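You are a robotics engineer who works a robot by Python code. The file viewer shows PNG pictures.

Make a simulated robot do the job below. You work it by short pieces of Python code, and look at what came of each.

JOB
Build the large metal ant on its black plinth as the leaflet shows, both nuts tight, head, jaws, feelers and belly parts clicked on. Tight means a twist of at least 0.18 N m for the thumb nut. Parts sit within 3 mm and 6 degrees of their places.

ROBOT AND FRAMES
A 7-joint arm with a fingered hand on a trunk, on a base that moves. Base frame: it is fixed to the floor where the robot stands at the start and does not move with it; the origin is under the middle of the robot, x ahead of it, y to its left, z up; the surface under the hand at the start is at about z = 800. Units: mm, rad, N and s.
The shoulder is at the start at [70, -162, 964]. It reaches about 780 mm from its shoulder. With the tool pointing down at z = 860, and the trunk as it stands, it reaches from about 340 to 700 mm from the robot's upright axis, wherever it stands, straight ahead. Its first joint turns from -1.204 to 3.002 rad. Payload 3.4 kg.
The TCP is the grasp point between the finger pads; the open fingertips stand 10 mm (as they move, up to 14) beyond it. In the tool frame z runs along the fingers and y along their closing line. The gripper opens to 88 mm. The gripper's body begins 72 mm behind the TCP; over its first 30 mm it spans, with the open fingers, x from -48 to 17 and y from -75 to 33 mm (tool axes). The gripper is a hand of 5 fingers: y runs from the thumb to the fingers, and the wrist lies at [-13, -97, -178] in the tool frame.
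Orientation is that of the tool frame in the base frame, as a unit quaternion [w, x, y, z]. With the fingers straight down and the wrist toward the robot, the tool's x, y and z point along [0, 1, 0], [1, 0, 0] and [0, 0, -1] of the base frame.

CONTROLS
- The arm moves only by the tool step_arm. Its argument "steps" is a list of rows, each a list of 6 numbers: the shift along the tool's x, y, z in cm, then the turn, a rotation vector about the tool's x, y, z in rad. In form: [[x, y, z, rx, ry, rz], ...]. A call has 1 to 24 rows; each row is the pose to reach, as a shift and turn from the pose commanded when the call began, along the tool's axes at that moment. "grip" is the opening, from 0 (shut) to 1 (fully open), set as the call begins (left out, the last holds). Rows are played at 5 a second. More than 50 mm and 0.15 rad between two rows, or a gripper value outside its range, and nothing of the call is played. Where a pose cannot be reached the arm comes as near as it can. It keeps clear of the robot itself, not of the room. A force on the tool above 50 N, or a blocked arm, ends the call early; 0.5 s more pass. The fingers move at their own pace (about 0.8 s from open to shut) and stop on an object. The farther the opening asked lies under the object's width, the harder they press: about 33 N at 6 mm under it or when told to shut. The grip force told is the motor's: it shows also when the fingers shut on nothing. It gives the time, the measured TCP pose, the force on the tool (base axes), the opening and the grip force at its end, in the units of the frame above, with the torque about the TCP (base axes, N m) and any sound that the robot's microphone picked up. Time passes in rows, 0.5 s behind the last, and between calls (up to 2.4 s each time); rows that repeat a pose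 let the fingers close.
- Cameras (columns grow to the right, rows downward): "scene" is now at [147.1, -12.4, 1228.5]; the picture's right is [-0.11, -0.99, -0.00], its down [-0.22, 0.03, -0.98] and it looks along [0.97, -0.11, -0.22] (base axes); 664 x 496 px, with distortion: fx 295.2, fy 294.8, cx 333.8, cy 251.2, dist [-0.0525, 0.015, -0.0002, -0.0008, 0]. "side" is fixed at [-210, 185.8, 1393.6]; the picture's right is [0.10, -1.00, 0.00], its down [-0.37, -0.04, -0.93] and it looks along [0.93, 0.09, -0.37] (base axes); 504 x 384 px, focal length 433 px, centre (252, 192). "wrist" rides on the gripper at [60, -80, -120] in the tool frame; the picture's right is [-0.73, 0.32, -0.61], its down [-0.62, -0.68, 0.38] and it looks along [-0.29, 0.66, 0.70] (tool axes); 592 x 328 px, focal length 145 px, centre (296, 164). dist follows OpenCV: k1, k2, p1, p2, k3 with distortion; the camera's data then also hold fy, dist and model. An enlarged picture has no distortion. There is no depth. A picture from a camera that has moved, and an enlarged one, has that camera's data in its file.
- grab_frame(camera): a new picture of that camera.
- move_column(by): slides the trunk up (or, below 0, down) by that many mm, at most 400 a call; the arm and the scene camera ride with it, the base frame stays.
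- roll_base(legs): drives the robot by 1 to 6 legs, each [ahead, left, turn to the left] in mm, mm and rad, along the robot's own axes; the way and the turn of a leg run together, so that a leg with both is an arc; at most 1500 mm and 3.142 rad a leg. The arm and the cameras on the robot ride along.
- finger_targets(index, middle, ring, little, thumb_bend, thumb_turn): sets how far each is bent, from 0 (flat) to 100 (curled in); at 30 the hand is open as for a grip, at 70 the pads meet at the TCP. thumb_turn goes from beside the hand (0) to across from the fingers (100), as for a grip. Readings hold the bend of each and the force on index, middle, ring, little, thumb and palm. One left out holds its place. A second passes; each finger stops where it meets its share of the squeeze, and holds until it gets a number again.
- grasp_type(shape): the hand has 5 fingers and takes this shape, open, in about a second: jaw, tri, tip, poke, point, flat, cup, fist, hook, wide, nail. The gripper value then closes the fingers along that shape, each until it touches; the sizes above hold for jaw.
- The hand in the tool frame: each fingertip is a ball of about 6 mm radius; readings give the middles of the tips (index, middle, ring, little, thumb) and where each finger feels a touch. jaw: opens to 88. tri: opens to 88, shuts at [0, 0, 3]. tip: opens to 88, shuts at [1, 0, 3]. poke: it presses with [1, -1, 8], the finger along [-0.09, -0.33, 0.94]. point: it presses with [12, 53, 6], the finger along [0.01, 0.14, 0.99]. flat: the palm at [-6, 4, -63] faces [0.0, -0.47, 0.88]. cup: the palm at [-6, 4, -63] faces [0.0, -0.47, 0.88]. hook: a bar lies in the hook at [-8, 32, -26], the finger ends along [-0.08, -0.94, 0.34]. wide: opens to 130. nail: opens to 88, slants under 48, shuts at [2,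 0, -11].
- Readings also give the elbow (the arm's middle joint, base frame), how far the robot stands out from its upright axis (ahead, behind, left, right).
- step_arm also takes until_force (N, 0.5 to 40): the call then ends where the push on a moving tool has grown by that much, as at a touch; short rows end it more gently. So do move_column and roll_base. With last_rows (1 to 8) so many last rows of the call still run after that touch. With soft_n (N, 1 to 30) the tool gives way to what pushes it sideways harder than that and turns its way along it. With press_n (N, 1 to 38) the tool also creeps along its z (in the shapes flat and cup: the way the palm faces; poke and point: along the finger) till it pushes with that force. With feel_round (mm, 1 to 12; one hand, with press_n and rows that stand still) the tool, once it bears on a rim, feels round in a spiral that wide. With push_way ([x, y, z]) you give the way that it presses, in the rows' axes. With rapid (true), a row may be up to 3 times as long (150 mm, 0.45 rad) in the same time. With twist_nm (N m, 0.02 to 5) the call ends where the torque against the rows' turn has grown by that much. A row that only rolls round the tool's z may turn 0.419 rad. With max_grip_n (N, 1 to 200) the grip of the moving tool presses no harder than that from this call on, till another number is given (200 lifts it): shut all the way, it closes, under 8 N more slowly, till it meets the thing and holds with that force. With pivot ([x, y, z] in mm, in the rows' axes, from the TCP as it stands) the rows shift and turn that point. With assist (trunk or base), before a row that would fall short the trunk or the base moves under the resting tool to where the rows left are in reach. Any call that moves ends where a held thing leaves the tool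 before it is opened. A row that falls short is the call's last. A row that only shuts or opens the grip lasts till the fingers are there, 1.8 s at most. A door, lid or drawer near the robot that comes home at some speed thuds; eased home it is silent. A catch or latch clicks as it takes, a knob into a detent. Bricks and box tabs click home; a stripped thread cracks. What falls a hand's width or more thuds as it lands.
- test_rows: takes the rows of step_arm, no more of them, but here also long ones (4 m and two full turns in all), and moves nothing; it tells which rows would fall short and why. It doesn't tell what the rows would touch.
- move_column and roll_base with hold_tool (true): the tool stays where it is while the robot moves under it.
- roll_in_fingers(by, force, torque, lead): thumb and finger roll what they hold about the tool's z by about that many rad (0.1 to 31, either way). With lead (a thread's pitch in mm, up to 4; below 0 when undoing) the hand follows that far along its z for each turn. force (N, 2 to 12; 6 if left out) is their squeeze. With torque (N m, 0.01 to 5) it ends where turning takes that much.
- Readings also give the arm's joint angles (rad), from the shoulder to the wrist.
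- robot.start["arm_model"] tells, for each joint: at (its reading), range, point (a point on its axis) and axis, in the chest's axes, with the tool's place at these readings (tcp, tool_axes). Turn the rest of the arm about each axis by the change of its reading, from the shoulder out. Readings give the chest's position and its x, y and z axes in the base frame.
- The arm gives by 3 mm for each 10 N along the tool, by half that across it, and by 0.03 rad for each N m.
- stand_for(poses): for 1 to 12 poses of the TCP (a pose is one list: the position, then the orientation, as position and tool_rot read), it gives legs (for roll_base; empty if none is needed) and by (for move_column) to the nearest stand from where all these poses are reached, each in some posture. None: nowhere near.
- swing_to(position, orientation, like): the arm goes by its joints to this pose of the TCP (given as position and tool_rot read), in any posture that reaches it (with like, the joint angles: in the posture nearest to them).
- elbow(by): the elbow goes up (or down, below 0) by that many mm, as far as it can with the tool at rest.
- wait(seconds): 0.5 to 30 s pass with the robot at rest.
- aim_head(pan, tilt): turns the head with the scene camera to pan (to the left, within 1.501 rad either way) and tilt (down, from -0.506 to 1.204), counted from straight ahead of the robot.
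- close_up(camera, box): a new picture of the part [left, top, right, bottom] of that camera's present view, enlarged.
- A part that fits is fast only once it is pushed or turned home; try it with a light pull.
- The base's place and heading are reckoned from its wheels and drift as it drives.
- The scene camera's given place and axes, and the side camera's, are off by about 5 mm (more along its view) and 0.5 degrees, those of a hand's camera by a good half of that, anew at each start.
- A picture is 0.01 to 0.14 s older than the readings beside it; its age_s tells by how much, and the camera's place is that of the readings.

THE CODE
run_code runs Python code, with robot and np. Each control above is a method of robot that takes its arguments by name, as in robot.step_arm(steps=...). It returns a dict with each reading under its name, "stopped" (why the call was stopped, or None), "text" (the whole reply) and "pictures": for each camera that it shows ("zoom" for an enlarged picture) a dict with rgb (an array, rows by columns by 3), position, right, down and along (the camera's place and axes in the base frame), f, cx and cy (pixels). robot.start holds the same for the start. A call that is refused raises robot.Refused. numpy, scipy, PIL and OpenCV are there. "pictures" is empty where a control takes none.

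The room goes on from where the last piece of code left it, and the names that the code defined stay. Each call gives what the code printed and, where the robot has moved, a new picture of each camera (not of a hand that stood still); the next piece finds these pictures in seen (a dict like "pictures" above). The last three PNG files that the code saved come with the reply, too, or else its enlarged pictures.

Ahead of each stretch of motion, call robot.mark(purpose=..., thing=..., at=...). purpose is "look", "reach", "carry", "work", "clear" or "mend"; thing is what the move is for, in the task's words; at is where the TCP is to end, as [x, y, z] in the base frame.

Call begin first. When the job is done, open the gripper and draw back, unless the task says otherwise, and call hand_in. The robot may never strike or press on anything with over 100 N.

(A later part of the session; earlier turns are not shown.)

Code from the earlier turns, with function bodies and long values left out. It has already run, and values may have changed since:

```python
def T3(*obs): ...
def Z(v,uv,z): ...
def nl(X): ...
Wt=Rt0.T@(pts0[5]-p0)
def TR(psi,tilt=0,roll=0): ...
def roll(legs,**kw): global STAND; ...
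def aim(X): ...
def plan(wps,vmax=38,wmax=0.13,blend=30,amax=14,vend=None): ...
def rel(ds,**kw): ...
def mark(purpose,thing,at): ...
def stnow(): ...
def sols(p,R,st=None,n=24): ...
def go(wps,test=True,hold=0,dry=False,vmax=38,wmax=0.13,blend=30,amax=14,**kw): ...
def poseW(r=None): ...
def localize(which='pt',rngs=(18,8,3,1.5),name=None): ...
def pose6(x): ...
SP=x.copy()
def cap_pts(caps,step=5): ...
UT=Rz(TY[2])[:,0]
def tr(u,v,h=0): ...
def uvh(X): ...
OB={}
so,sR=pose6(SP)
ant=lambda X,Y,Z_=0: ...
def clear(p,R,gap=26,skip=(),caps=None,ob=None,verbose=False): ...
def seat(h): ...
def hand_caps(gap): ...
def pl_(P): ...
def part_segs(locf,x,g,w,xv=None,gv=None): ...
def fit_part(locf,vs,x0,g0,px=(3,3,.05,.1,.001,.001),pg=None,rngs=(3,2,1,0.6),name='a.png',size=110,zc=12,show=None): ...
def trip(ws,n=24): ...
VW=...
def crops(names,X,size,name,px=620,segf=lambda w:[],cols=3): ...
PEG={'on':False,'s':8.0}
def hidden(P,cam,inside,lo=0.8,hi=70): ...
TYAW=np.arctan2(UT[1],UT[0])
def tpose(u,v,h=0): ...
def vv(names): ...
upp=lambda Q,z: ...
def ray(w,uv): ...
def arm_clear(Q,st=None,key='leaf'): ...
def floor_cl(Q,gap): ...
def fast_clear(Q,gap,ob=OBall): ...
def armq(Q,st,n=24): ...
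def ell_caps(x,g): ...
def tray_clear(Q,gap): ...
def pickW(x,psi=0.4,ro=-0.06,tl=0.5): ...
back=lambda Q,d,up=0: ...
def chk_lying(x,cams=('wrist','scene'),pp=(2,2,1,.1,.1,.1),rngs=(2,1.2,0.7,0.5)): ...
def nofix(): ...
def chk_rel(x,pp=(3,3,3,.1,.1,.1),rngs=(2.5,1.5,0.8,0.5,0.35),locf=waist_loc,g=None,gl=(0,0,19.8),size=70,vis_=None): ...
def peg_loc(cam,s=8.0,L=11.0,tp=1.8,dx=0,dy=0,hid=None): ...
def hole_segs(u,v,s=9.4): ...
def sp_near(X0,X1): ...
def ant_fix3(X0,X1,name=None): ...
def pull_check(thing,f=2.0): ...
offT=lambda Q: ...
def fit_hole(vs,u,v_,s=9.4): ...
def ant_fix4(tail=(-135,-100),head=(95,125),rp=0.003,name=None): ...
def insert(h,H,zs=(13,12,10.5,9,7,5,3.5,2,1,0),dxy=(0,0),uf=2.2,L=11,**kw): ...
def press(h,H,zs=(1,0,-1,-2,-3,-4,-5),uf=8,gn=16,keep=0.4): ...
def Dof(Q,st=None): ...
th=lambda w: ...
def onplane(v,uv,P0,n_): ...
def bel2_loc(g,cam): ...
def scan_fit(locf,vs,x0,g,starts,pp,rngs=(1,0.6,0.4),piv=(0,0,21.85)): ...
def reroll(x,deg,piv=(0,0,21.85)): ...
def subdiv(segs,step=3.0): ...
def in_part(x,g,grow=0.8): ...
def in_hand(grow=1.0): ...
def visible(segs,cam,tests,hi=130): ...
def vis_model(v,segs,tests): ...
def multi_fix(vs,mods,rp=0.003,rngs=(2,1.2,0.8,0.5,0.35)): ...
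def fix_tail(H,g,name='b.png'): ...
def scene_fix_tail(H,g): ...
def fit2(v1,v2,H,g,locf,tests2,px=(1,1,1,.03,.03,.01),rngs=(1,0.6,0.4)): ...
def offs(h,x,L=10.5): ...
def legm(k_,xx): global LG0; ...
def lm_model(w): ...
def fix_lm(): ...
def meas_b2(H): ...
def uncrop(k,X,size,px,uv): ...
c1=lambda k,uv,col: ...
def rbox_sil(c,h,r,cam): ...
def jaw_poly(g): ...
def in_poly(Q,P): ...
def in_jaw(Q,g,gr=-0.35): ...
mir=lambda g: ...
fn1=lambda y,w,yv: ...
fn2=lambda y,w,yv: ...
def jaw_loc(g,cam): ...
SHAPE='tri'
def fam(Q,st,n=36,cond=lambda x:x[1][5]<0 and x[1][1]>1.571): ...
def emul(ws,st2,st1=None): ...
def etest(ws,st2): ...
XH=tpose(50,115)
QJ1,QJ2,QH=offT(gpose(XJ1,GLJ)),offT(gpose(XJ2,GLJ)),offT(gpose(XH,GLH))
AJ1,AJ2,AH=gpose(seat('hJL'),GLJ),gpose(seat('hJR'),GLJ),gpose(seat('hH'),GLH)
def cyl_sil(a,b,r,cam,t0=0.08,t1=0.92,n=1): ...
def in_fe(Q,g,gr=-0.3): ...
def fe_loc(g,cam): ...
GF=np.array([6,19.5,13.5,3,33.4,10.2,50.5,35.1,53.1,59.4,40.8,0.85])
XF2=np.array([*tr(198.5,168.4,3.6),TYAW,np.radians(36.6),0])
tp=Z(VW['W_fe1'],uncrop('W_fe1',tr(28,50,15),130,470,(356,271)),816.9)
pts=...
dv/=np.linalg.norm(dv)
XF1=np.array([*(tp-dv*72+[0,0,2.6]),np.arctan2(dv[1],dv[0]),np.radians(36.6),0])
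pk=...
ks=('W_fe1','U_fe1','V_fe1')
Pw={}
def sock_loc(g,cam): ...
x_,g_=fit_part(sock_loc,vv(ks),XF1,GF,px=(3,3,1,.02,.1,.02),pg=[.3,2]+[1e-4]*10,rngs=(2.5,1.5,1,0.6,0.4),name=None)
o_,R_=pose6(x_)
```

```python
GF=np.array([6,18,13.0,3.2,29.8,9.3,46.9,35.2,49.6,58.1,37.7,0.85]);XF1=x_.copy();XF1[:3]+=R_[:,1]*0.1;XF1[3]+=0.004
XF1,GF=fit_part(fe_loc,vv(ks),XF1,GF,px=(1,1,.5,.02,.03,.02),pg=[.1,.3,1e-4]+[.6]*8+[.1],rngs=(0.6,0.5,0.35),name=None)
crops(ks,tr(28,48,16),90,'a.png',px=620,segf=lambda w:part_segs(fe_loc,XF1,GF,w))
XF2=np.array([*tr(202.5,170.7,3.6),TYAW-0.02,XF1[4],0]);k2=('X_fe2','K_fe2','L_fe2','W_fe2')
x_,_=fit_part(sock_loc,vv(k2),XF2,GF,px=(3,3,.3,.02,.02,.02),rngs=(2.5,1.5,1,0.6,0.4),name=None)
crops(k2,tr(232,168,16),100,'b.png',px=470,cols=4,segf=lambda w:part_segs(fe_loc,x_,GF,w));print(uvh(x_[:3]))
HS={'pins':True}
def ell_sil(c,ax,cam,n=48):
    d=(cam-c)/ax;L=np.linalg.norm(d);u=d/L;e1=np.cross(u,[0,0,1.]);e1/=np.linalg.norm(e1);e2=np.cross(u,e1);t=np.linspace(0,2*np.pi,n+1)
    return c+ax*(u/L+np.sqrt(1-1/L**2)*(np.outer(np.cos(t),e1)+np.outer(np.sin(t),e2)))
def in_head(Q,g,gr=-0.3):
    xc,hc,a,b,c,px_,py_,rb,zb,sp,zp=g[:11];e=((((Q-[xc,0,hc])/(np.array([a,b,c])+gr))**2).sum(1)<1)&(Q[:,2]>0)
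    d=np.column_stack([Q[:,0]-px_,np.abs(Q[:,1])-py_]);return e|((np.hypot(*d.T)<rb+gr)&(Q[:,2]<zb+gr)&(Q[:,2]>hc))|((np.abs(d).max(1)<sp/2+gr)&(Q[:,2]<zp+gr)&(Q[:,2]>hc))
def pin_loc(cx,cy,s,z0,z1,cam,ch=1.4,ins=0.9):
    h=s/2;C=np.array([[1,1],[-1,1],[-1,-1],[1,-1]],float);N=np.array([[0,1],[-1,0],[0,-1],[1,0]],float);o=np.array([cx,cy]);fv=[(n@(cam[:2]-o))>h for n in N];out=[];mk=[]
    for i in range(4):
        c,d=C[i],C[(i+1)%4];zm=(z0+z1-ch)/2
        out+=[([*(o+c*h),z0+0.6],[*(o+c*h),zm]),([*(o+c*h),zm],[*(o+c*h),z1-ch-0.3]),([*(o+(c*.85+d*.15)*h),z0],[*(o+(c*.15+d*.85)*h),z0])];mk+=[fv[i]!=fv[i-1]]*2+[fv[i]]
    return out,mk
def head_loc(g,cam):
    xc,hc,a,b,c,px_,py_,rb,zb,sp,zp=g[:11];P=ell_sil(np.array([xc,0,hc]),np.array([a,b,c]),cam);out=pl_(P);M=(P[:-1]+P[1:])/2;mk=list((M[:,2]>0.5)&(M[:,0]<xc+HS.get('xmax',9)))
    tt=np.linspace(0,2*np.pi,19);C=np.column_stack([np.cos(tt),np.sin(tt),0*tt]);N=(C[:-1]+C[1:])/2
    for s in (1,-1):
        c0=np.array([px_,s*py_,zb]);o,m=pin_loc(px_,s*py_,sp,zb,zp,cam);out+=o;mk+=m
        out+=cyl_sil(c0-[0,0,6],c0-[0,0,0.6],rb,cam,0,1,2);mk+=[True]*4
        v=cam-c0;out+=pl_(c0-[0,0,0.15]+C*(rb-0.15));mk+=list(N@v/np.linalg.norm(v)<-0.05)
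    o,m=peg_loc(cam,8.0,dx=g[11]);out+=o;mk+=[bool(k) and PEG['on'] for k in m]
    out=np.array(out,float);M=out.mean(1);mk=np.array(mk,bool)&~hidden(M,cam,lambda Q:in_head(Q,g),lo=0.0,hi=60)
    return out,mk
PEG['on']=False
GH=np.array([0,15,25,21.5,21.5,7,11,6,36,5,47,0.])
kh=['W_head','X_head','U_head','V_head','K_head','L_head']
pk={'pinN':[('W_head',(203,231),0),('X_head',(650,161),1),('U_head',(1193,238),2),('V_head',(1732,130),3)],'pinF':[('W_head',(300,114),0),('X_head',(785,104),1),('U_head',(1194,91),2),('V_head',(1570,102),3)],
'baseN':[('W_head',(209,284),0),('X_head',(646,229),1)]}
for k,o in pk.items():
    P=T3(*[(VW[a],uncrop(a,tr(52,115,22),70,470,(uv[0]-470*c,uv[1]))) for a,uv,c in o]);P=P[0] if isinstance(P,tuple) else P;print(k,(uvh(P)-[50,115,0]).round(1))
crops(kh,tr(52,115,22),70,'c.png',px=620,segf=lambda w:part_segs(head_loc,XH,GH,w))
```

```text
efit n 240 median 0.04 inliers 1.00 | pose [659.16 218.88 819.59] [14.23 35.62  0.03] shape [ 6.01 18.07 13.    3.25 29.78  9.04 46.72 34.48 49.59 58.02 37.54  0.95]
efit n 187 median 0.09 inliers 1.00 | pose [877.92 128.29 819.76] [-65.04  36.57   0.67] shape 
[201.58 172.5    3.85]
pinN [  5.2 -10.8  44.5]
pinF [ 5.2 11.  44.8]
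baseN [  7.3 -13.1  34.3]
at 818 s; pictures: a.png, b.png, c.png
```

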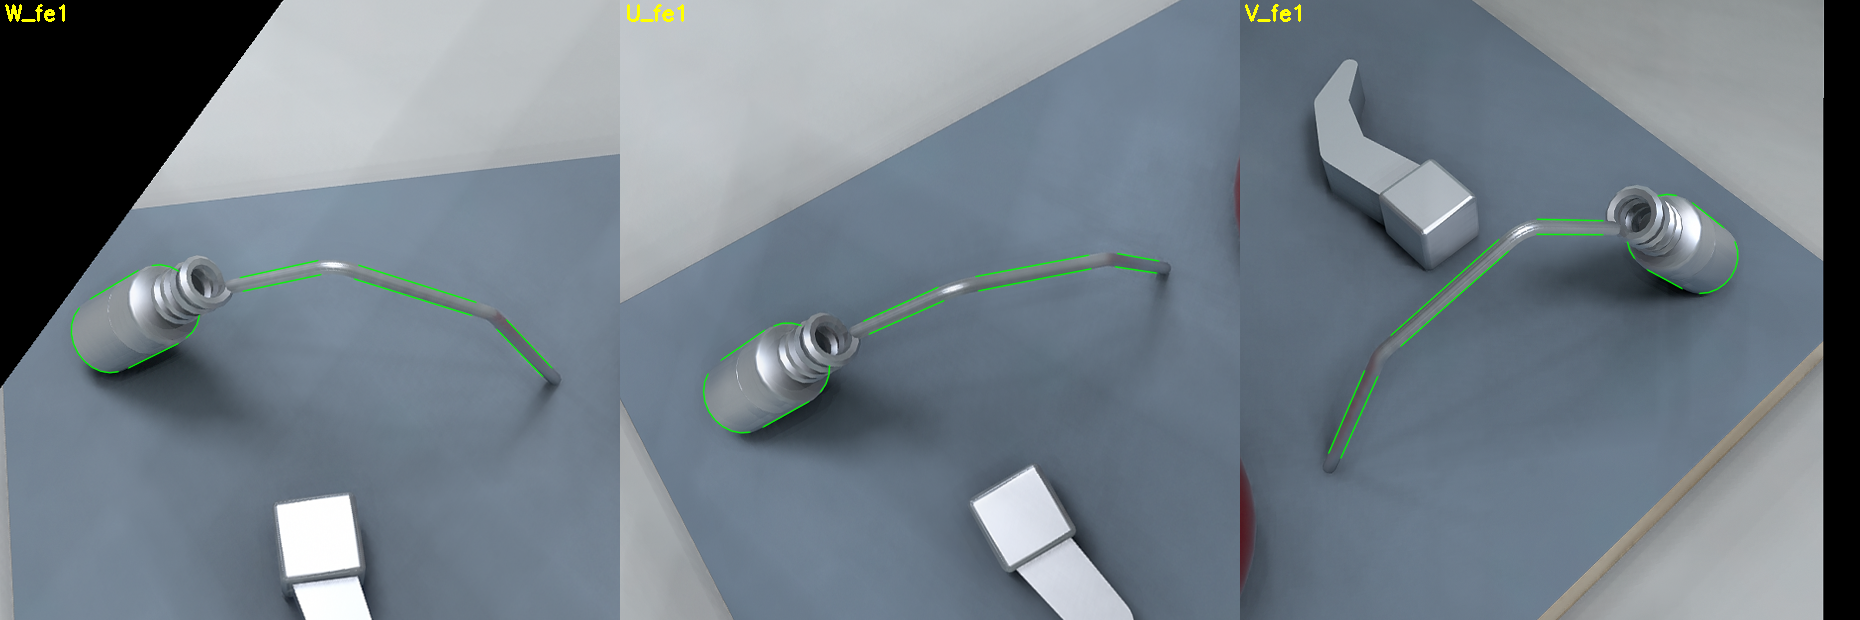

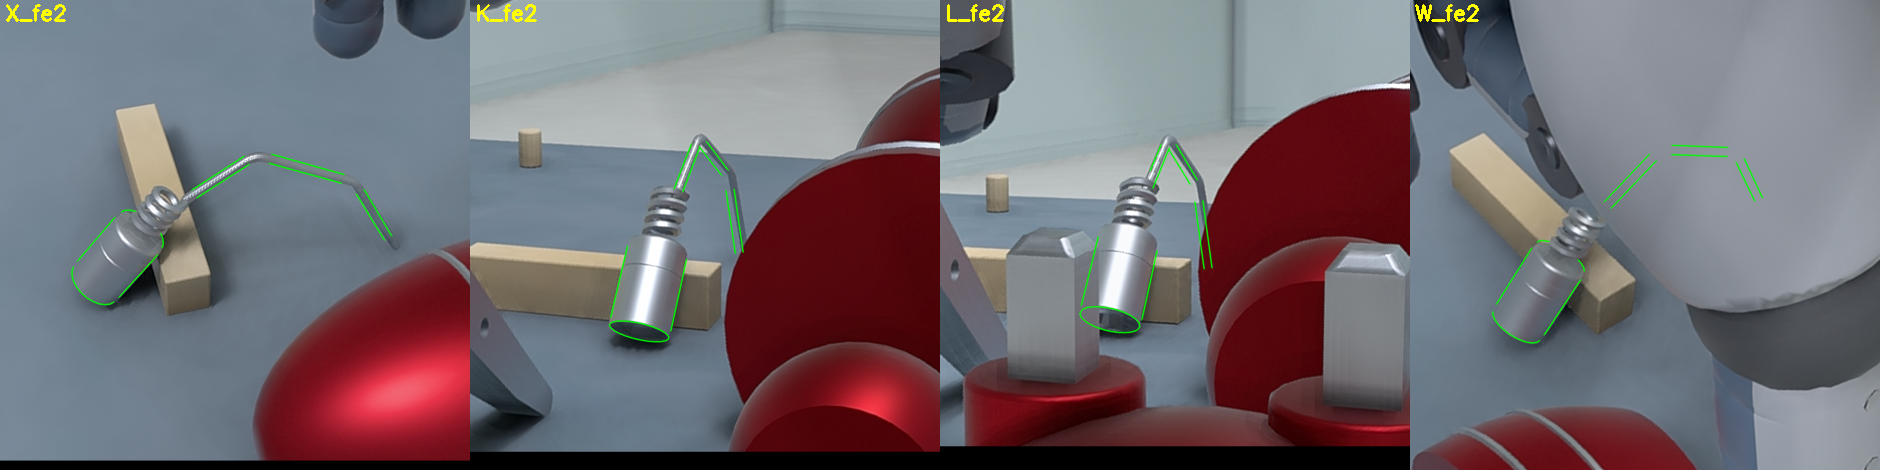

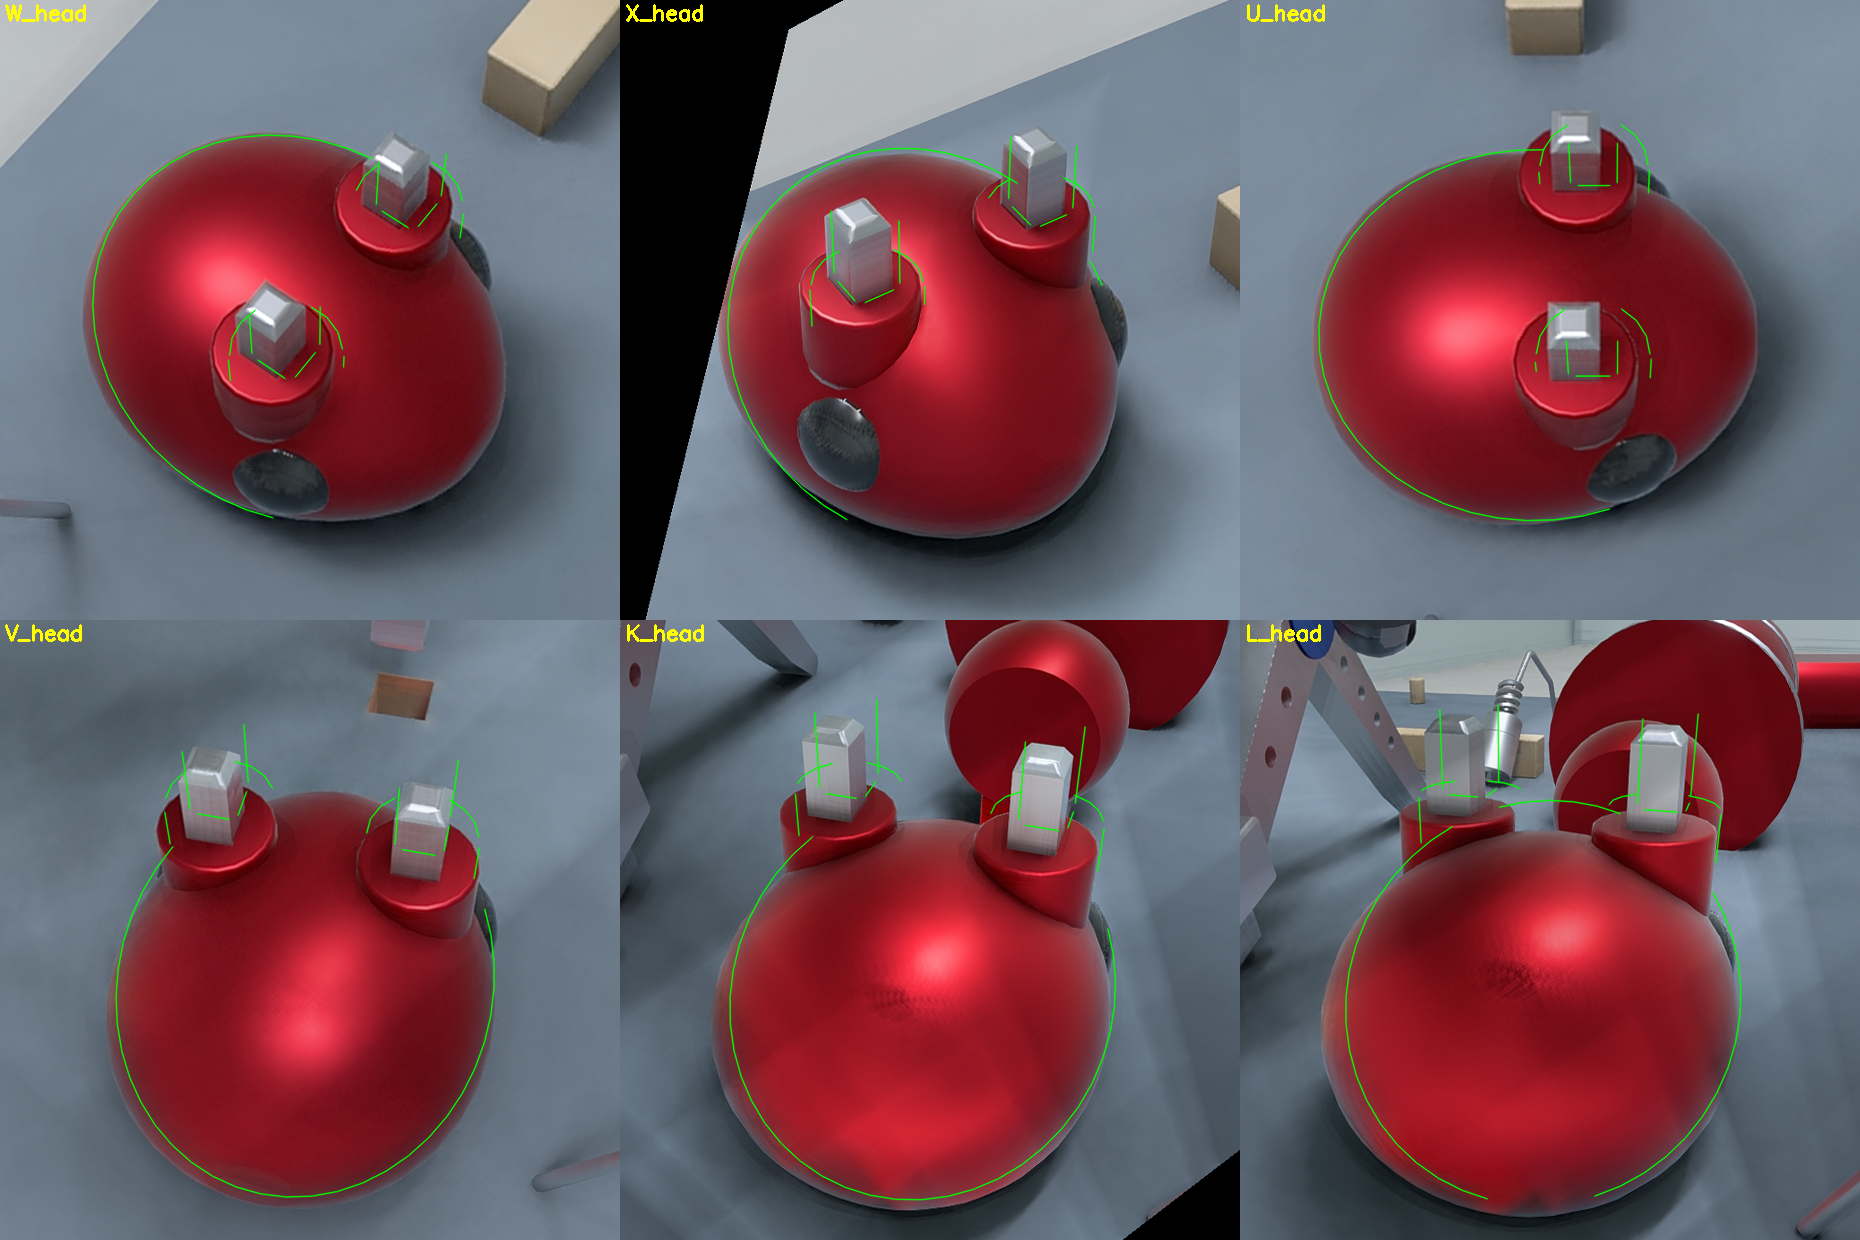

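```python
XF2,_=fit_part(fe_loc,vv(('X_fe2','K_fe2')),np.array([*x_[:3],x_[3]-0.025,XF1[4],0]),GF,px=(1,1,.3,.02,.01,.01),rngs=(0.7,0.5,0.35),name=None);print(uvh(XF2[:3]))
GH=np.array([-2.5,12.5,23,22,22,5.1,11,6,34,5,44.8,0.]);HS['xmax']=10
XH=tpose(50,115.1)
XH,GH=fit_part(head_loc,vv(kh),XH,GH,px=(.01,.5,.02,.01,.002,.002),pg=[2,2,2,2,2,.5,.3,.3,.5,.2,1e-4,1e-4],rngs=(1.2,0.8,0.5,0.35),name=None)
crops(kh,tr(52,115,22),70,'c.png',px=620,segf=lambda w:part_segs(head_loc,XH,GH,w));print(uvh(XH[:3]))
crops(k2,tr(232,168,16),100,'b.png',px=470,cols=4,segf=lambda w:part_segs(fe_loc,XF2,GF,w))
```

```text
efit n 188 median 0.06 inliers 1.00 | pose [878.06 128.15 819.7 ] [-66.38  35.7    0.33] shape 
[201.77 172.56   3.79]
efit n 861 median 0.11 inliers 1.00 | pose [759.01 238.57 815.91] [-63.59  -0.01  -0.13] shape [-2.64 13.91 23.16 21.96 20.01  5.19 10.99  6.35 34.22  5.08 44.8   0.  ]
[ 49.87 115.17   0.  ]
at 818 s; pictures: c.png, b.png
```

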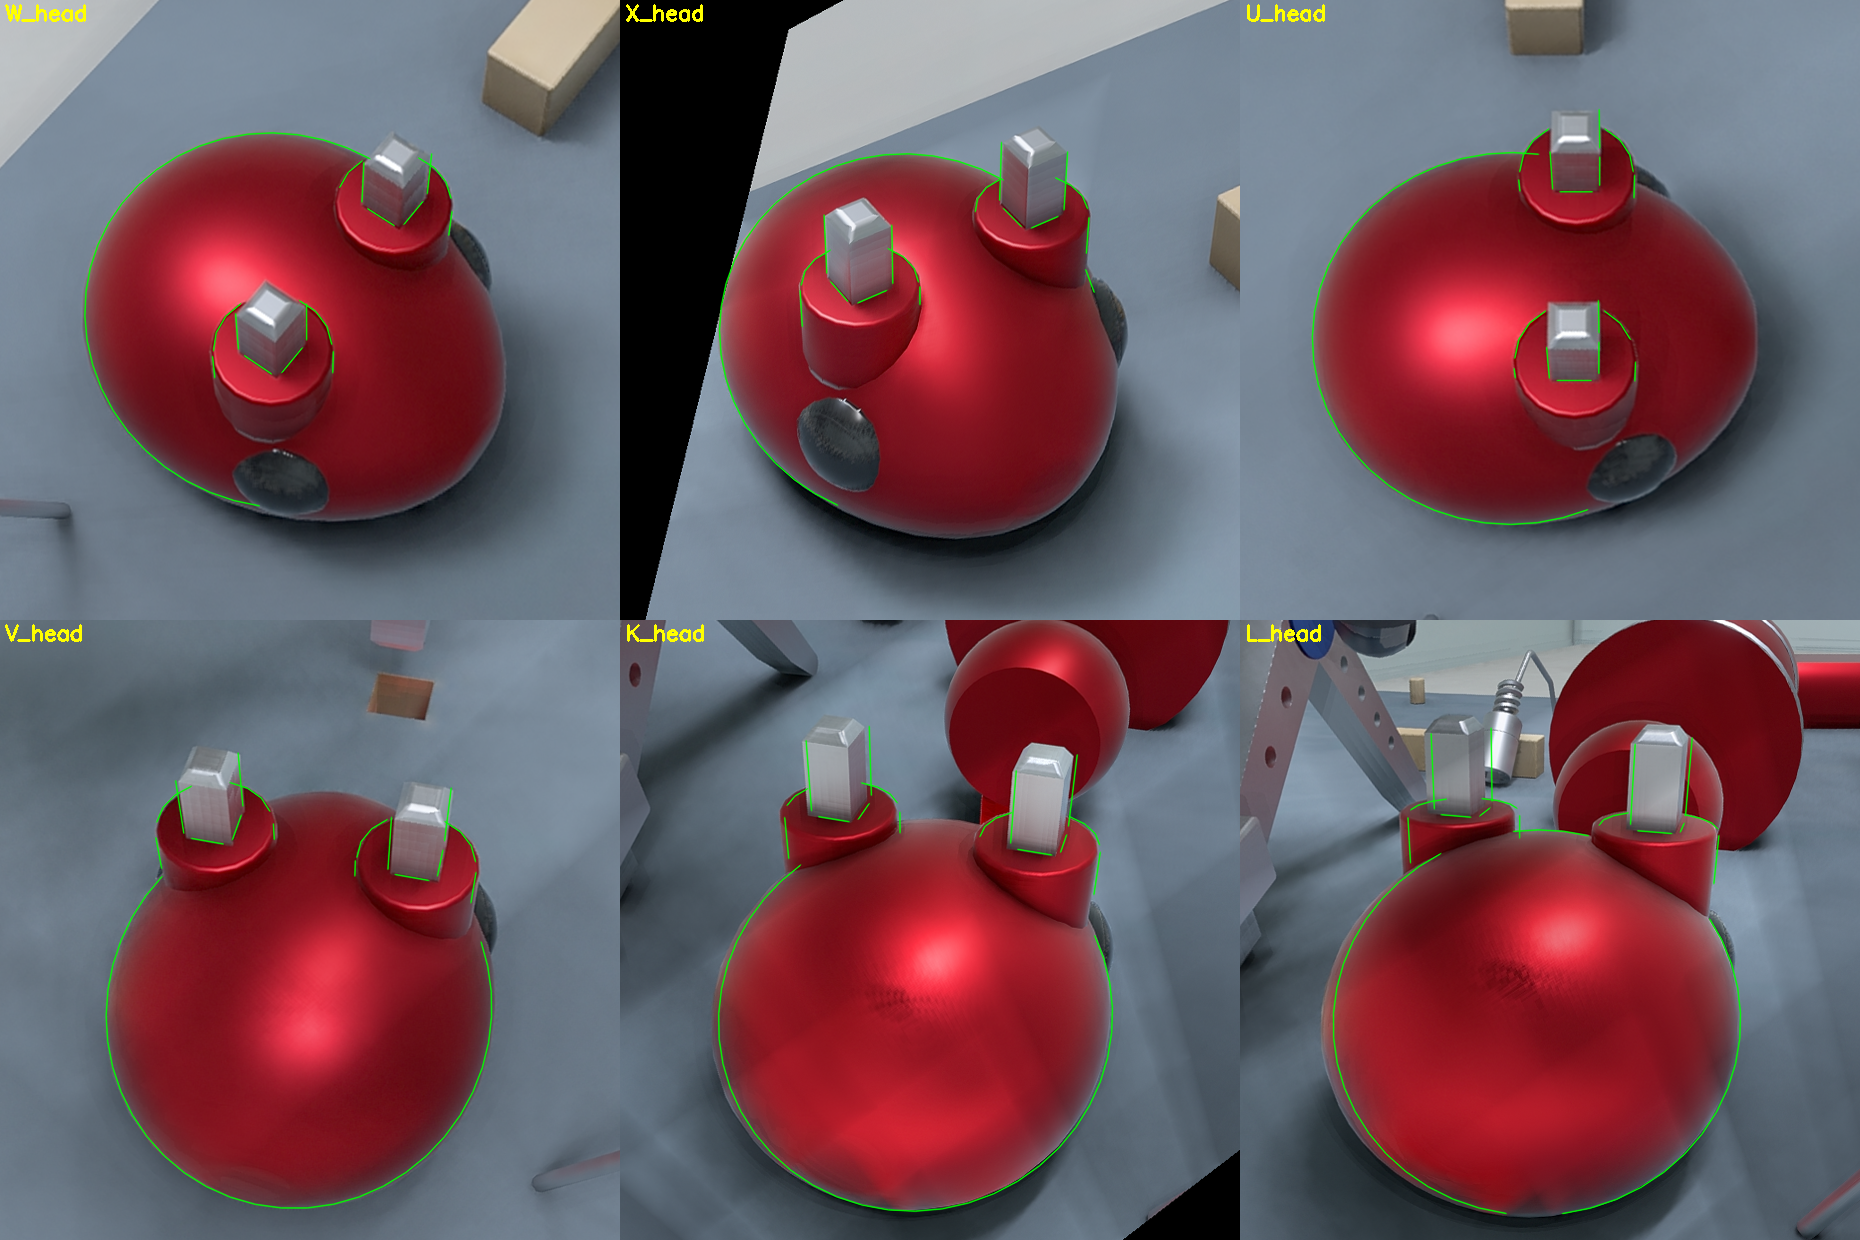

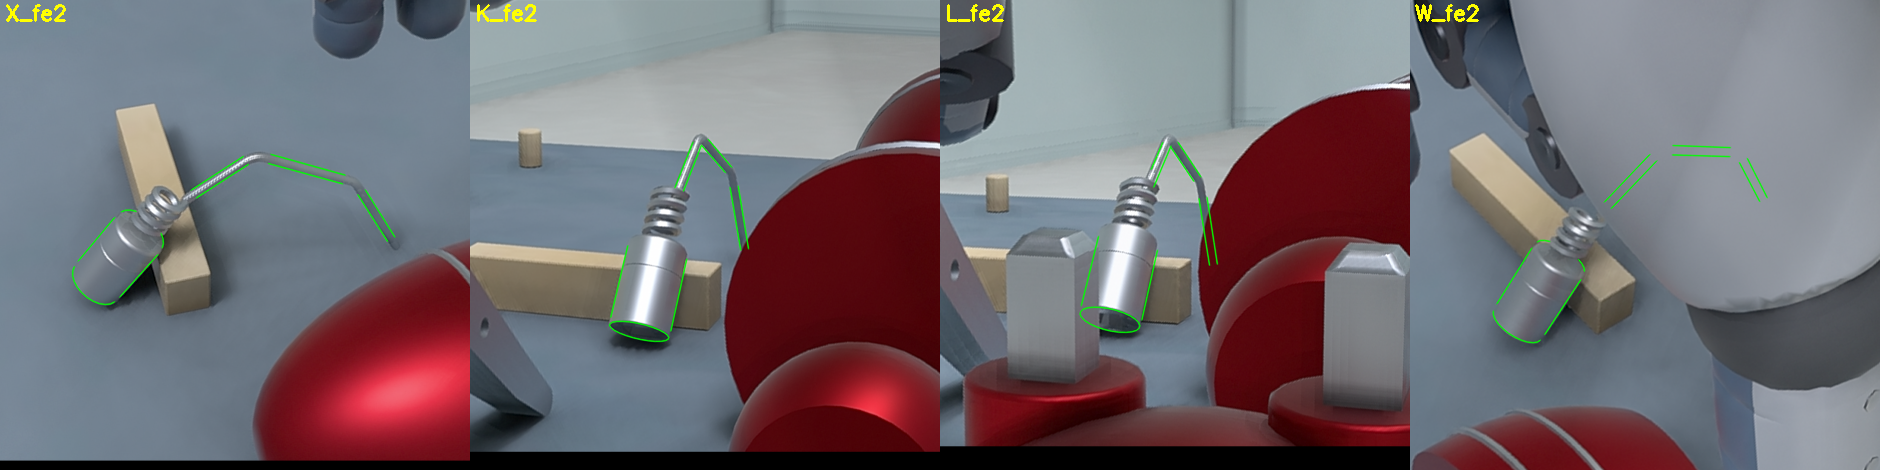

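```python
XH,GH=fit_part(head_loc,vv(kh[:4]),XH,GH,px=(.01,.5,.02,.01,.002,.002),pg=[2,2,2,2,2,.5,.3,.3,.5,.2,1e-4,1e-4],rngs=(0.6,0.4,0.3),name=None)
# the bar beside feeler 2
for nm,uv,z in [('top near-left',(372,389),825.9),('top near-right',(486,365),825.9),('bottom near-left',(376,472),815.9),('bottom near-right',(484,447),815.9)]:
    print(nm,uvh(Z(VW['X_fe2'],uncrop('X_fe2',tr(212,168,16),50,620,uv),z)).round(1))
def fe_caps(x,sock=True):
    o,R_=pose6(x);W=[o+R_@[a,0,b] for a,b in GF[3:11].reshape(4,2)];f=lambda z:o+R_@[0,0,z]
    return ([(f(3),f(15),6.0)] if sock else [])+[(f(22),f(27),4.1)]+[(W[i],W[i+1],1.0) for i in range(3)]
def head_caps(x):
    o,R_=pose6(x);f=lambda *a:o+R_@np.array(a,float)
    return [(f(-4,-1,13.5),f(-4,1,13.5),21),(f(3,0,13),f(10,0,13),17)]+[(f(5.2,s*11,24),f(5.2,s*11,28.5),6.6) for s in (1,-1)]
def pin_caps(x,ss=(1,-1)):
    o,R_=pose6(x);return [(o+R_@[5.2,s*11,35],o+R_@[5.2,s*11,42],3.5) for s in ss]
XHs=seat('hH');fseat=lambda s:np.array([*ant(75.8+5.2,s*11,34.2),SP[3],0,0])
def fgrip(x,zg,dl,ta,ro=0,cy=-1.0,cz=3.0):
    o,R_=pose6(x);Rt=R_@TR(np.pi/2+dl,ta,ro);return o+R_@[0,0,zg]-Rt@np.array([0,cy,cz]),Rt
HPC={}
def hclear(Q,gap,caps):
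    if (SHAPE,gap) not in HPC: HPC[SHAPE,gap]=cap_pts(hand_caps(gap))
    P,r_=HPC[SHAPE,gap];P=P@Q[1].T+Q[0];C,rc=caps;return float((np.linalg.norm(P[:,None]-C[None],axis=2)-r_[:,None]-rc[None]).min())
def floorc(Q,gap):
    if (SHAPE,gap) not in HPC: HPC[SHAPE,gap]=cap_pts(hand_caps(gap))
    P,r_=HPC[SHAPE,gap];return float(((P@Q[1].T+Q[0])[:,2]-r_).min()-815.9)
SHAPE='tip'
print('tool z of tilt +0.3 in ant axes',sR.T@fgrip(fseat(1),12,0,0.3)[1][:,2])
for s,dls in ((-1,(0.5,0.7,0.9,1.1)),(1,(-0.5,-0.7,-0.9,-1.1))):
    own=cap_pts(fe_caps(fseat(s),False));oth=cap_pts(fe_caps(fseat(-s)));hd=cap_pts(head_caps(XHs)+OB['nutF']+OB['R1']+OB['R2'])
    for dl in dls:
        print('pin',s,'delta',dl,' | '.join('%.1f: %4.1f %4.1f %4.1f %4.1f'%(ta,hclear(fgrip(fseat(s),13,dl,ta),24,own),hclear(fgrip(fseat(s),13,dl,ta),30,oth),hclear(fgrip(fseat(s),13,dl,ta),30,hd),floorc(fgrip(XF1,13,dl,ta),32)) for ta in (-0.9,-0.6,-0.3,0,0.3)))
SHAPE='tri'
```

```text
efit n 590 median 0.07 inliers 1.00 | pose [759.01 238.29 815.91] [-63.61   0.04  -0.13] shape [-2.9  13.99 23.14 22.05 19.87  4.96 11.01  6.43 34.23  5.06 44.8   0.  ]
top near-left [215.9 163.6  10. ]
top near-right [225.5 163.8  10. ]
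bottom near-left [215.8 162.8  -0. ]
bottom near-right [225.2 163.1  -0. ]
tool z of tilt +0.3 in ant axes [-0.3   0.   -0.96]
pin -1 delta 0.5 -0.9:  2.8 -1.0  5.8  2.1 | -0.6:  2.9 -0.9  5.8  2.1 | -0.3:  2.9 -0.8  5.9  2.1 | 0.0:  1.6 -4.5  6.1  2.2 | 0.3:  1.4 -6.7  6.2  2.3
pin -1 delta 0.7 -0.9:  2.8  2.1  5.3  0.7 | -0.6:  2.9  2.2  5.8  0.7 | -0.3:  2.9  2.3  5.9  0.7 | 0.0:  2.7 -5.1  6.0  0.7 | 0.3:  0.3 -6.9  6.2  0.8
pin -1 delta 0.9 -0.9:  2.8  5.2  5.9 -0.5 | -0.6:  2.9  5.4  5.9 -0.5 | -0.3:  2.9  5.5  6.1 -0.5 | 0.0:  2.9 -4.6  6.2 -0.5 | 0.3: -4.4 -3.3  6.4 -0.4
pin -1 delta 1.1 -0.9:  2.8  8.3  6.2 -1.4 | -0.6:  2.9  8.4  6.3 -1.4 | -0.3:  2.9  8.0  6.4 -1.5 | 0.0:  1.3 -1.2  6.6 -1.4 | 0.3: -8.6 -2.9  6.7 -1.4
pin 1 delta -0.5 -0.9:  2.8 -1.8  5.0  2.7 | -0.6:  2.9 -1.7  4.9  2.8 | -0.3: -0.3 -1.6  4.8  3.0 | 0.0: -5.7 -2.2  4.8  3.1 | 0.3: -6.4 -4.6  4.8 -1.5
pin 1 delta -0.7 -0.9:  2.8  0.8  4.9  1.0 | -0.6:  2.9  0.9  4.8  1.2 | -0.3: -0.7  1.0  4.7  1.3 | 0.0: -5.2  0.4  4.7  1.4 | 0.3: -7.0 -8.5  4.7 -0.3
pin 1 delta -0.9 -0.9:  2.8  3.5  4.9 -0.4 | -0.6:  2.9  3.6  4.8 -0.2 | -0.3: -0.2  3.8  4.8 -0.1 | 0.0: -6.4 -0.4  4.8  0.0 | 0.3: -5.5 -6.2  4.8  0.2
pin 1 delta -1.1 -0.9:  2.8  6.3  5.2 -1.4 | -0.6:  2.9  6.4  5.1 -1.3 | -0.3: -1.8  6.5  5.1 -1.2 | 0.0: -8.1 -3.1  5.1 -1.1 | 0.3: -6.2 -6.6  5.1 -1.0
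at 818 s; pictures: none, as the robot has not moved
```

```python
def best(Q,st,n=36):
    s=[x for x in sols(*Q,st,n) if x[1][5]<-0.25 and x[2][2]>930]
    sc_=lambda x:min(x[0],(571-x[3])/50)
    a=[x for x in s if x[1][1]>1.571];b=[x for x in s if x[1][1]<=1.571]
    return [round(float(max([sc_(x) for x in c]+[-1])),2) for c in (a,b)]
PZ={'A pick':fgrip(XF1,13,0.75,-0.5),'A put':fgrip(fseat(-1),13,0.75,-0.5),'B pick':fgrip(XF1,13,-0.75,-0.55),'B put':fgrip(fseat(1),13,-0.75,-0.55),'2 pick':fgrip(XF2,13,0,-0.5),'2 putF':fgrip(fseat(1),13,0,-0.5),'2 putN':fgrip(fseat(-1),13,0,-0.5)}
for k,Q_ in PZ.items(): print(k,nl(Q_[0]).round(),'wrist',nl(Q_[0]+Q_[1]@Wt).round())
for k,Q_ in PZ.items():
    print(k)
    for hd in (1.4,0.9,0.4,-0.1):
        print('   hd',hd,' '.join('%5.2f/%5.2f'%tuple(best(Q_,(244,l,hd,1074))) for l in (-250,-100,50,150,257,350,450)))
```

```text
A pick [702.  18. 833.] wrist [ 800. -108.  958.]
A put [923. 296. 897.] wrist [ 803.  314. 1059.]
B pick [703.  20. 833.] wrist [ 692.    5. 1035.]
B put [946. 289. 897.] wrist [ 963.  415. 1055.]
2 pick [ 879. -140.  833.] wrist [ 786. -185. 1008.]
2 putF [946. 290. 897.] wrist [ 870.  385. 1059.]
2 putN [924. 295. 897.] wrist [ 848.  391. 1059.]
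A pick
   hd 1.4  0.30/ 0.48  0.35/ 0.21  0.09/ 0.03 -1.00/-1.00 -1.00/-1.00 -1.00/-1.00 -1.00/-1.00
   hd 0.9 -1.00/ 0.46  0.09/ 0.39  0.20/ 0.20  0.02/-1.00 -1.00/-1.00 -1.00/-1.00 -1.00/-1.00
   hd 0.4 -1.00/ 0.09 -1.00/ 0.27 -1.00/ 0.14 -1.00/-1.00 -1.00/-1.00 -1.00/-1.00 -1.00/-1.00
   hd -0.1 -1.00/-1.00 -1.00/-1.00 -1.00/-1.00 -1.00/-1.00 -1.00/-1.00 -1.00/-1.00 -1.00/-1.00
A put
   hd 1.4 -1.00/-1.00 -1.00/-0.02  0.23/ 0.35  0.40/ 0.43  0.50/ 0.59  0.50/ 0.59  0.35/ 0.50
   hd 0.9 -1.00/-1.00 -1.00/-1.00 -1.00/ 0.33 -1.00/ 0.31  0.14/ 0.26  0.35/ 0.28  0.63/ 0.44
   hd 0.4 -1.00/-1.00 -1.00/-1.00 -1.00/-1.00 -1.00/ 0.05 -1.00/ 0.45 -1.00/ 0.49 -1.00/ 0.50
   hd -0.1 -1.00/-1.00 -1.00/-1.00 -1.00/-1.00 -1.00/-1.00 -1.00/-1.00 -1.00/-1.00 -1.00/ 0.24
B pick
   hd 1.4  0.27/ 0.26  0.26/ 0.26  0.17/ 0.17  0.15/ 0.26  0.31/ 0.26  0.35/ 0.21  0.10/-1.00
   hd 0.9 -1.00/ 0.39  0.07/ 0.33  0.29/ 0.21  0.29/ 0.29  0.44/ 0.42  0.45/ 0.45  0.46/ 0.45
   hd 0.4 -1.00/ 0.04 -1.00/ 0.42 -1.00/ 0.44  0.10/ 0.39  0.32/ 0.29  0.44/ 0.33  0.49/ 0.33
   hd -0.1 -1.00/-1.00 -1.00/-1.00 -1.00/ 0.35 -1.00/ 0.48 -1.00/ 0.45 -1.00/ 0.40 -1.00/ 0.33
B put
   hd 1.4 -1.00/-1.00 -1.00/-1.00 -1.00/-1.00 -1.00/-1.00 -1.00/-1.00  0.06/ 0.13  0.22/ 0.26
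   hd 0.9 -1.00/-1.00 -1.00/-1.00 -1.00/-1.00 -1.00/-1.00 -1.00/-1.00 -1.00/-1.00 -1.00/-1.00
   hd 0.4 -1.00/-1.00 -1.00/-1.00 -1.00/-1.00 -1.00/-1.00 -1.00/-1.00 -1.00/-1.00 -1.00/-1.00
   hd -0.1 -1.00/-1.00 -1.00/-1.00 -1.00/-1.00 -1.00/-1.00 -1.00/-1.00 -1.00/-1.00 -1.00/-1.00
2 pick
   hd 1.4  0.62/ 0.50  0.46/ 0.58  0.44/ 0.44  0.50/ 0.29 -0.00/-0.00 -1.00/-1.00 -1.00/-1.00
   hd 0.9  0.08/ 0.43  0.42/ 0.46  0.80/ 0.41  0.78/ 0.44  0.64/ 0.42 -1.00/-1.00 -1.00/-1.00
   hd 0.4 -1.00/ 0.54 -1.00/ 0.60  0.03/ 0.66  0.02/ 0.68 -1.00/ 0.53 -1.00/-1.00 -1.00/-1.00
   hd -0.1 -1.00/-1.00 -1.00/ 0.19 -1.00/ 0.48 -1.00/ 0.08 -1.00/-1.00 -1.00/-1.00 -1.00/-1.00
2 putF
   hd 1.4 -1.00/-1.00 -1.00/-1.00 -1.00/ 0.05  0.18/ 0.50  0.30/ 0.59  0.41/ 0.75  0.46/ 0.81
   hd 0.9 -1.00/-1.00 -1.00/-1.00 -1.00/-1.00 -1.00/-1.00 -1.00/ 0.16  0.08/ 0.24  0.26/ 0.41
   hd 0.4 -1.00/-1.00 -1.00/-1.00 -1.00/-1.00 -1.00/-1.00 -1.00/-1.00 -1.00/-0.01 -1.00/ 0.22
   hd -0.1 -1.00/-1.00 -1.00/-1.00 -1.00/-1.00 -1.00/-1.00 -1.00/-1.00 -1.00/-1.00 -1.00/-1.00
2 putN
   hd 1.4 -1.00/-1.00 -1.00/-1.00 -1.00/ 0.24  0.14/ 0.43  0.29/ 0.52  0.36/ 0.69  0.43/ 0.83
   hd 0.9 -1.00/-1.00 -1.00/-1.00 -1.00/-1.00 -1.00/ 0.12 -1.00/ 0.11  0.10/ 0.18  0.25/ 0.36
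   hd 0.4 -1.00/-1.00 -1.00/-1.00 -1.00/-1.00 -1.00/-1.00 -1.00/-1.00 -1.00/ 0.16 -1.00/ 0.17
   hd -0.1 -1.00/-1.00 -1.00/-1.00 -1.00/-1.00 -1.00/-1.00 -1.00/-1.00 -1.00/-1.00 -1.00/-1.00
at 818 s; pictures: none, as the robot has not moved
```

```python
mid=(np.array([800,400,955.]),TR(0.3,-0.1,0.0))
seq=[mid,upp(QJ1,90),QJ1,upp(QJ1,90),upp(AJ1,60),upp(AJ1,-3),upp(AJ1,60),upp(QJ2,90),QJ2,upp(QJ2,90),upp(AJ2,60),upp(AJ2,-3),upp(AJ2,60),upp(QH,90),QH,upp(QH,70),upp(AH,60),AH]
allp=[QJ1,QJ2,QH,AJ1,AJ2,AH]
for hd in (1.3,1.2,1.1,1.0):
    for l in (60,110,160,210):
        s2=(244,l,hd,1074);print(hd,l,etest(seq,s2),[best(Q_,s2)[0] for Q_ in allp],[Dof(Q_,s2) for Q_ in (AJ1,AH)])
```

```text
1.3 60 row 9, 10 [0.04, 0.21, 0.26, 0.16, 0.18, 0.08] [489, 505]
1.3 110 row 8, 9, 10 [0.11, 0.3, 0.31, 0.28, 0.33, 0.2] [467, 479]
1.3 160 row 2, 3, 4, 8, 9, 10, 11 [0.22, 0.38, 0.27, 0.45, 0.41, 0.36] [449, 458]
1.3 210 row 2, 3, 4, 8, 9, 10, 11 [0.32, 0.43, 0.28, 0.54, 0.47, 0.45] [437, 441]
1.2 60 row 3, 4 [0.03, 0.19, 0.27, 0.05, 0.09, -1.0] [500, 517]
1.2 110 ok [0.09, 0.23, 0.31, 0.18, 0.18, 0.11] [477, 491]
1.2 160 row 8, 9, 10 [0.19, 0.31, 0.36, 0.29, 0.33, 0.2] [458, 468]
1.2 210 row 2, 3, 4, 8, 9, 10 [0.26, 0.4, 0.29, 0.43, 0.41, 0.36] [444, 450]
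1.1 60 row 6, 17, 18 [0.04, 0.18, 0.28, -1.0, -1.0, -1.0] [513, 531]
1.1 110 ok [0.09, 0.28, 0.31, 0.07, 0.1, 0.0] [489, 504]
1.1 160 ok [0.17, 0.26, 0.37, 0.17, 0.18, 0.11] [469, 480]
1.1 210 ok [0.26, 0.33, 0.4, 0.28, 0.33, 0.2] [453, 460]
1.0 60 row 5, 6, 7, 11, 12, 13, 17 [0.06, 0.18, 0.31, -1.0, -1.0, -1.0] [528, 546]
1.0 110 row 6, 17, 18 [0.09, 0.27, 0.33, -1.0, 0.0, -1.0] [502, 518]
1.0 160 ok [0.17, 0.34, 0.38, 0.07, 0.1, 0.02] [481, 493]
1.0 210 ok [0.27, 0.3, 0.46, 0.16, 0.17, 0.11] [464, 473]
at 818 s; pictures: scene, wrist, side
```

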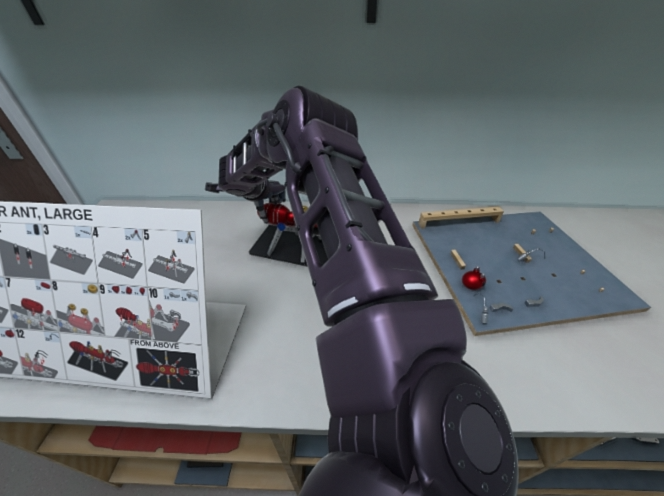

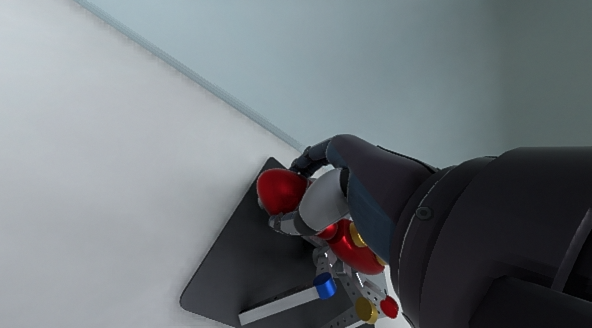

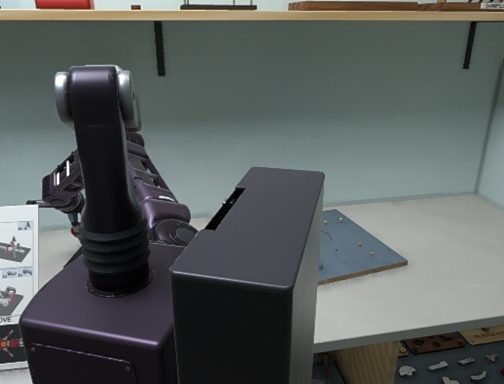

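```python
s2=(244,257,1.02,1074);print(etest(seq,s2),[best(Q_,s2)[0] for Q_ in allp])
p,R=poseW();L1=(p+[0,-10,85],TR(0.2,-0.06,-0.05));L2=emul([L1],stnow(),s2)[0];print(L2[0],nl(L2[0]),np.arctan2(L2[1][1,1],L2[1][0,1]))
print(etest([L2,upp(QJ1,75)]+seq[2:],s2))
```

```text
ok [0.27, 0.36, 0.44, 0.28, 0.34, 0.21]
[914.59 451.5  956.85] [1006.18  167.1   956.85] -0.19538360419436046
ok
at 818 s; pictures: scene, wrist, side
```

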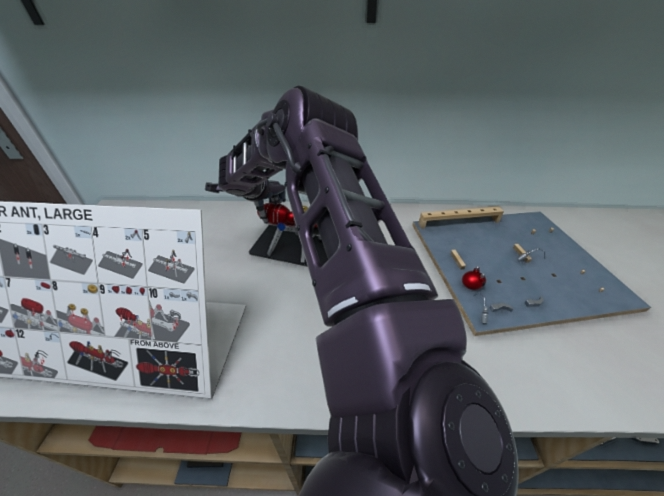

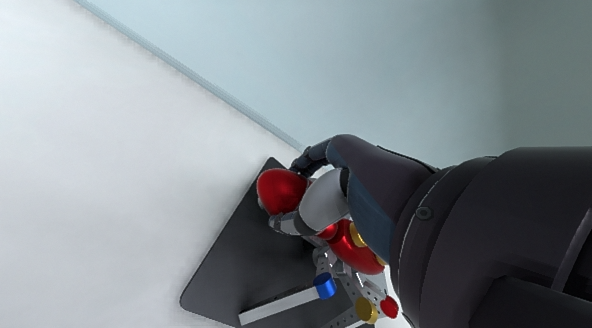

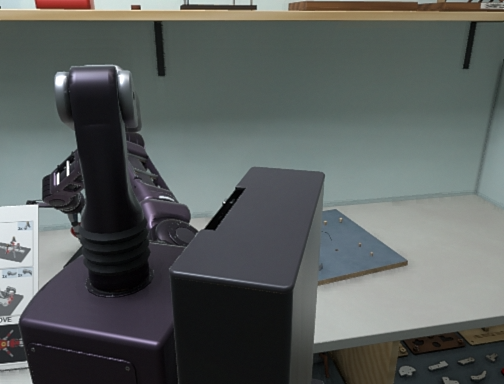

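```python
p,R=poseW();Hv=upp(QJ1,115);Pre=emul([Hv],s2)[0];print(Pre[0],nl(Pre[0]),nl(Pre[0]+Pre[1]@Wt))
ws=[(p+[0,0,50],R),(p+[-6,-20,86],TR(0.12,-0.06,-0.08)),(np.array([755,585,958.]),TR(0.45,-0.05,0)),Pre]
tt=trip(ws+emul([upp(QJ1,50),QJ1,upp(QJ1,90),upp(AJ1,60),AJ1],s2));print(tt)
for w_ in plan(ws): print(clear(*w_,gap=74,skip=('bel2','head','fe1','fe2','rack'))[0],end=' ')
```

```text
[705.98 423.6  939.74] [798.44 200.84 939.74] [ 723.4   138.22 1117.62]
every row is in reach
(8.3, 'bel1') (14.5, 'bel1') (39.1, 'bel1') (56.5, 'bel1') (51.7, 'nutR') (49.9, 'nutR') (50.4, 'nutF') (54.8, 'nutF') (61.7, 'R1') (78.3, 'R1') (103.0, 'R1') (113.6, 'floor') (112.7, 'floor')
at 818 s; pictures: scene, wrist, side
```

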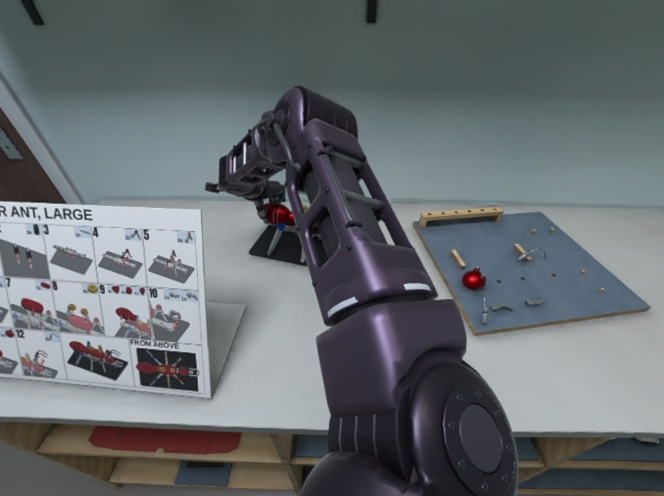

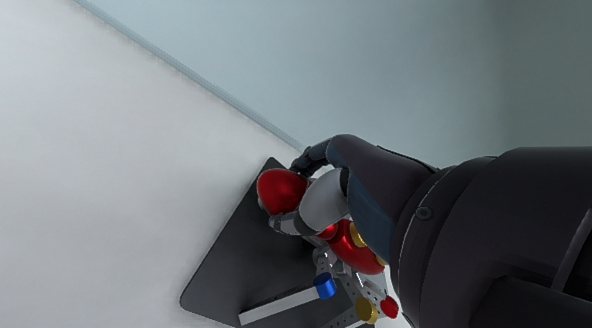

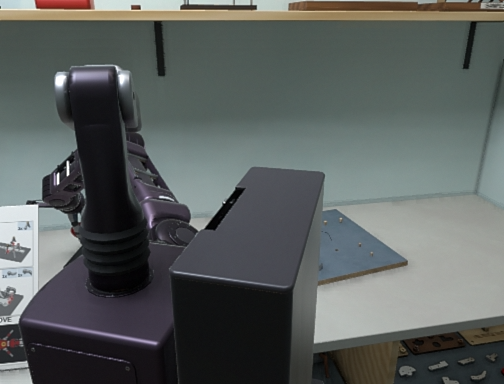

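```python
mark('clear','pointed belly part',p+[0,0,48]);s=-R[:,1]*2.0
r=rel([s*.5,s]+[s+[0,0,z] for z in (5,15,30,50)],grip=66/88)
if not r['stopped']:
    mark('reach','first jaw',QJ1[0])
    r=go(ws[1:])
    if not r['stopped']:
        r=roll([[0,0,float(s2[2]-stnow()[2])]])
        aim(np.array([790,400,830.]))
        vs_=localize('pt',rngs=(12,6,3,1.5),name='a.png');print(poseW()[0],Hv[0])
```

```text
stopped: no | time_s=820.8 force=[-0.4, -0.8, 0.2] gripper_width=67.3 finger forces=[0.0, 0.0, 0.1, 0.0, 0.0, 0.1] joint angles=[-0.87, 2.35, 0.11, 1.18, 1.55, -0.94, 1.66] elbow [ 695.  323. 1192.]
   at [800.68 743.74 922.54]
stopped: no | time_s=824.3 force=[0.5, 0.0, -0.5] gripper_width=67.3 finger forces=[0.0, 0.0, 0.0, 0.0, 0.0, 0.0] joint angles=[0.83, 2.52, -1.37, 2.15, 1.77, -0.42, 0.3] elbow [ 530.    9. 1240.]
   at [706.44 425.51 936.32] off [ 0.46  1.91 -3.42] deg [0.22 0.44 0.16]
stopped: no | time_s=826.0 force=[-0.6, -0.1, -0.8] gripper_width=67.3 finger forces=[0.0, 0.0, 0.0, 0.0, 0.0, 0.0] joint angles=[0.83, 2.52, -1.36, 2.14, 1.77, -0.42, 0.3] elbow [ 410.  -84. 1238.]
stand 12 [245.41 258.84   0.  ] 1.0143842965133691
efit n 307 median 0.04 inliers 0.73 | stand 12 change [-2.21 -6.36] -0.24488543785738096 base [242.05 256.23   0.  ] 1.0101102393325698
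[701.91 193.82 938.36] [704.35 202.59 941.54]
at 827 s; pictures: scene, wrist, side, a.png
```

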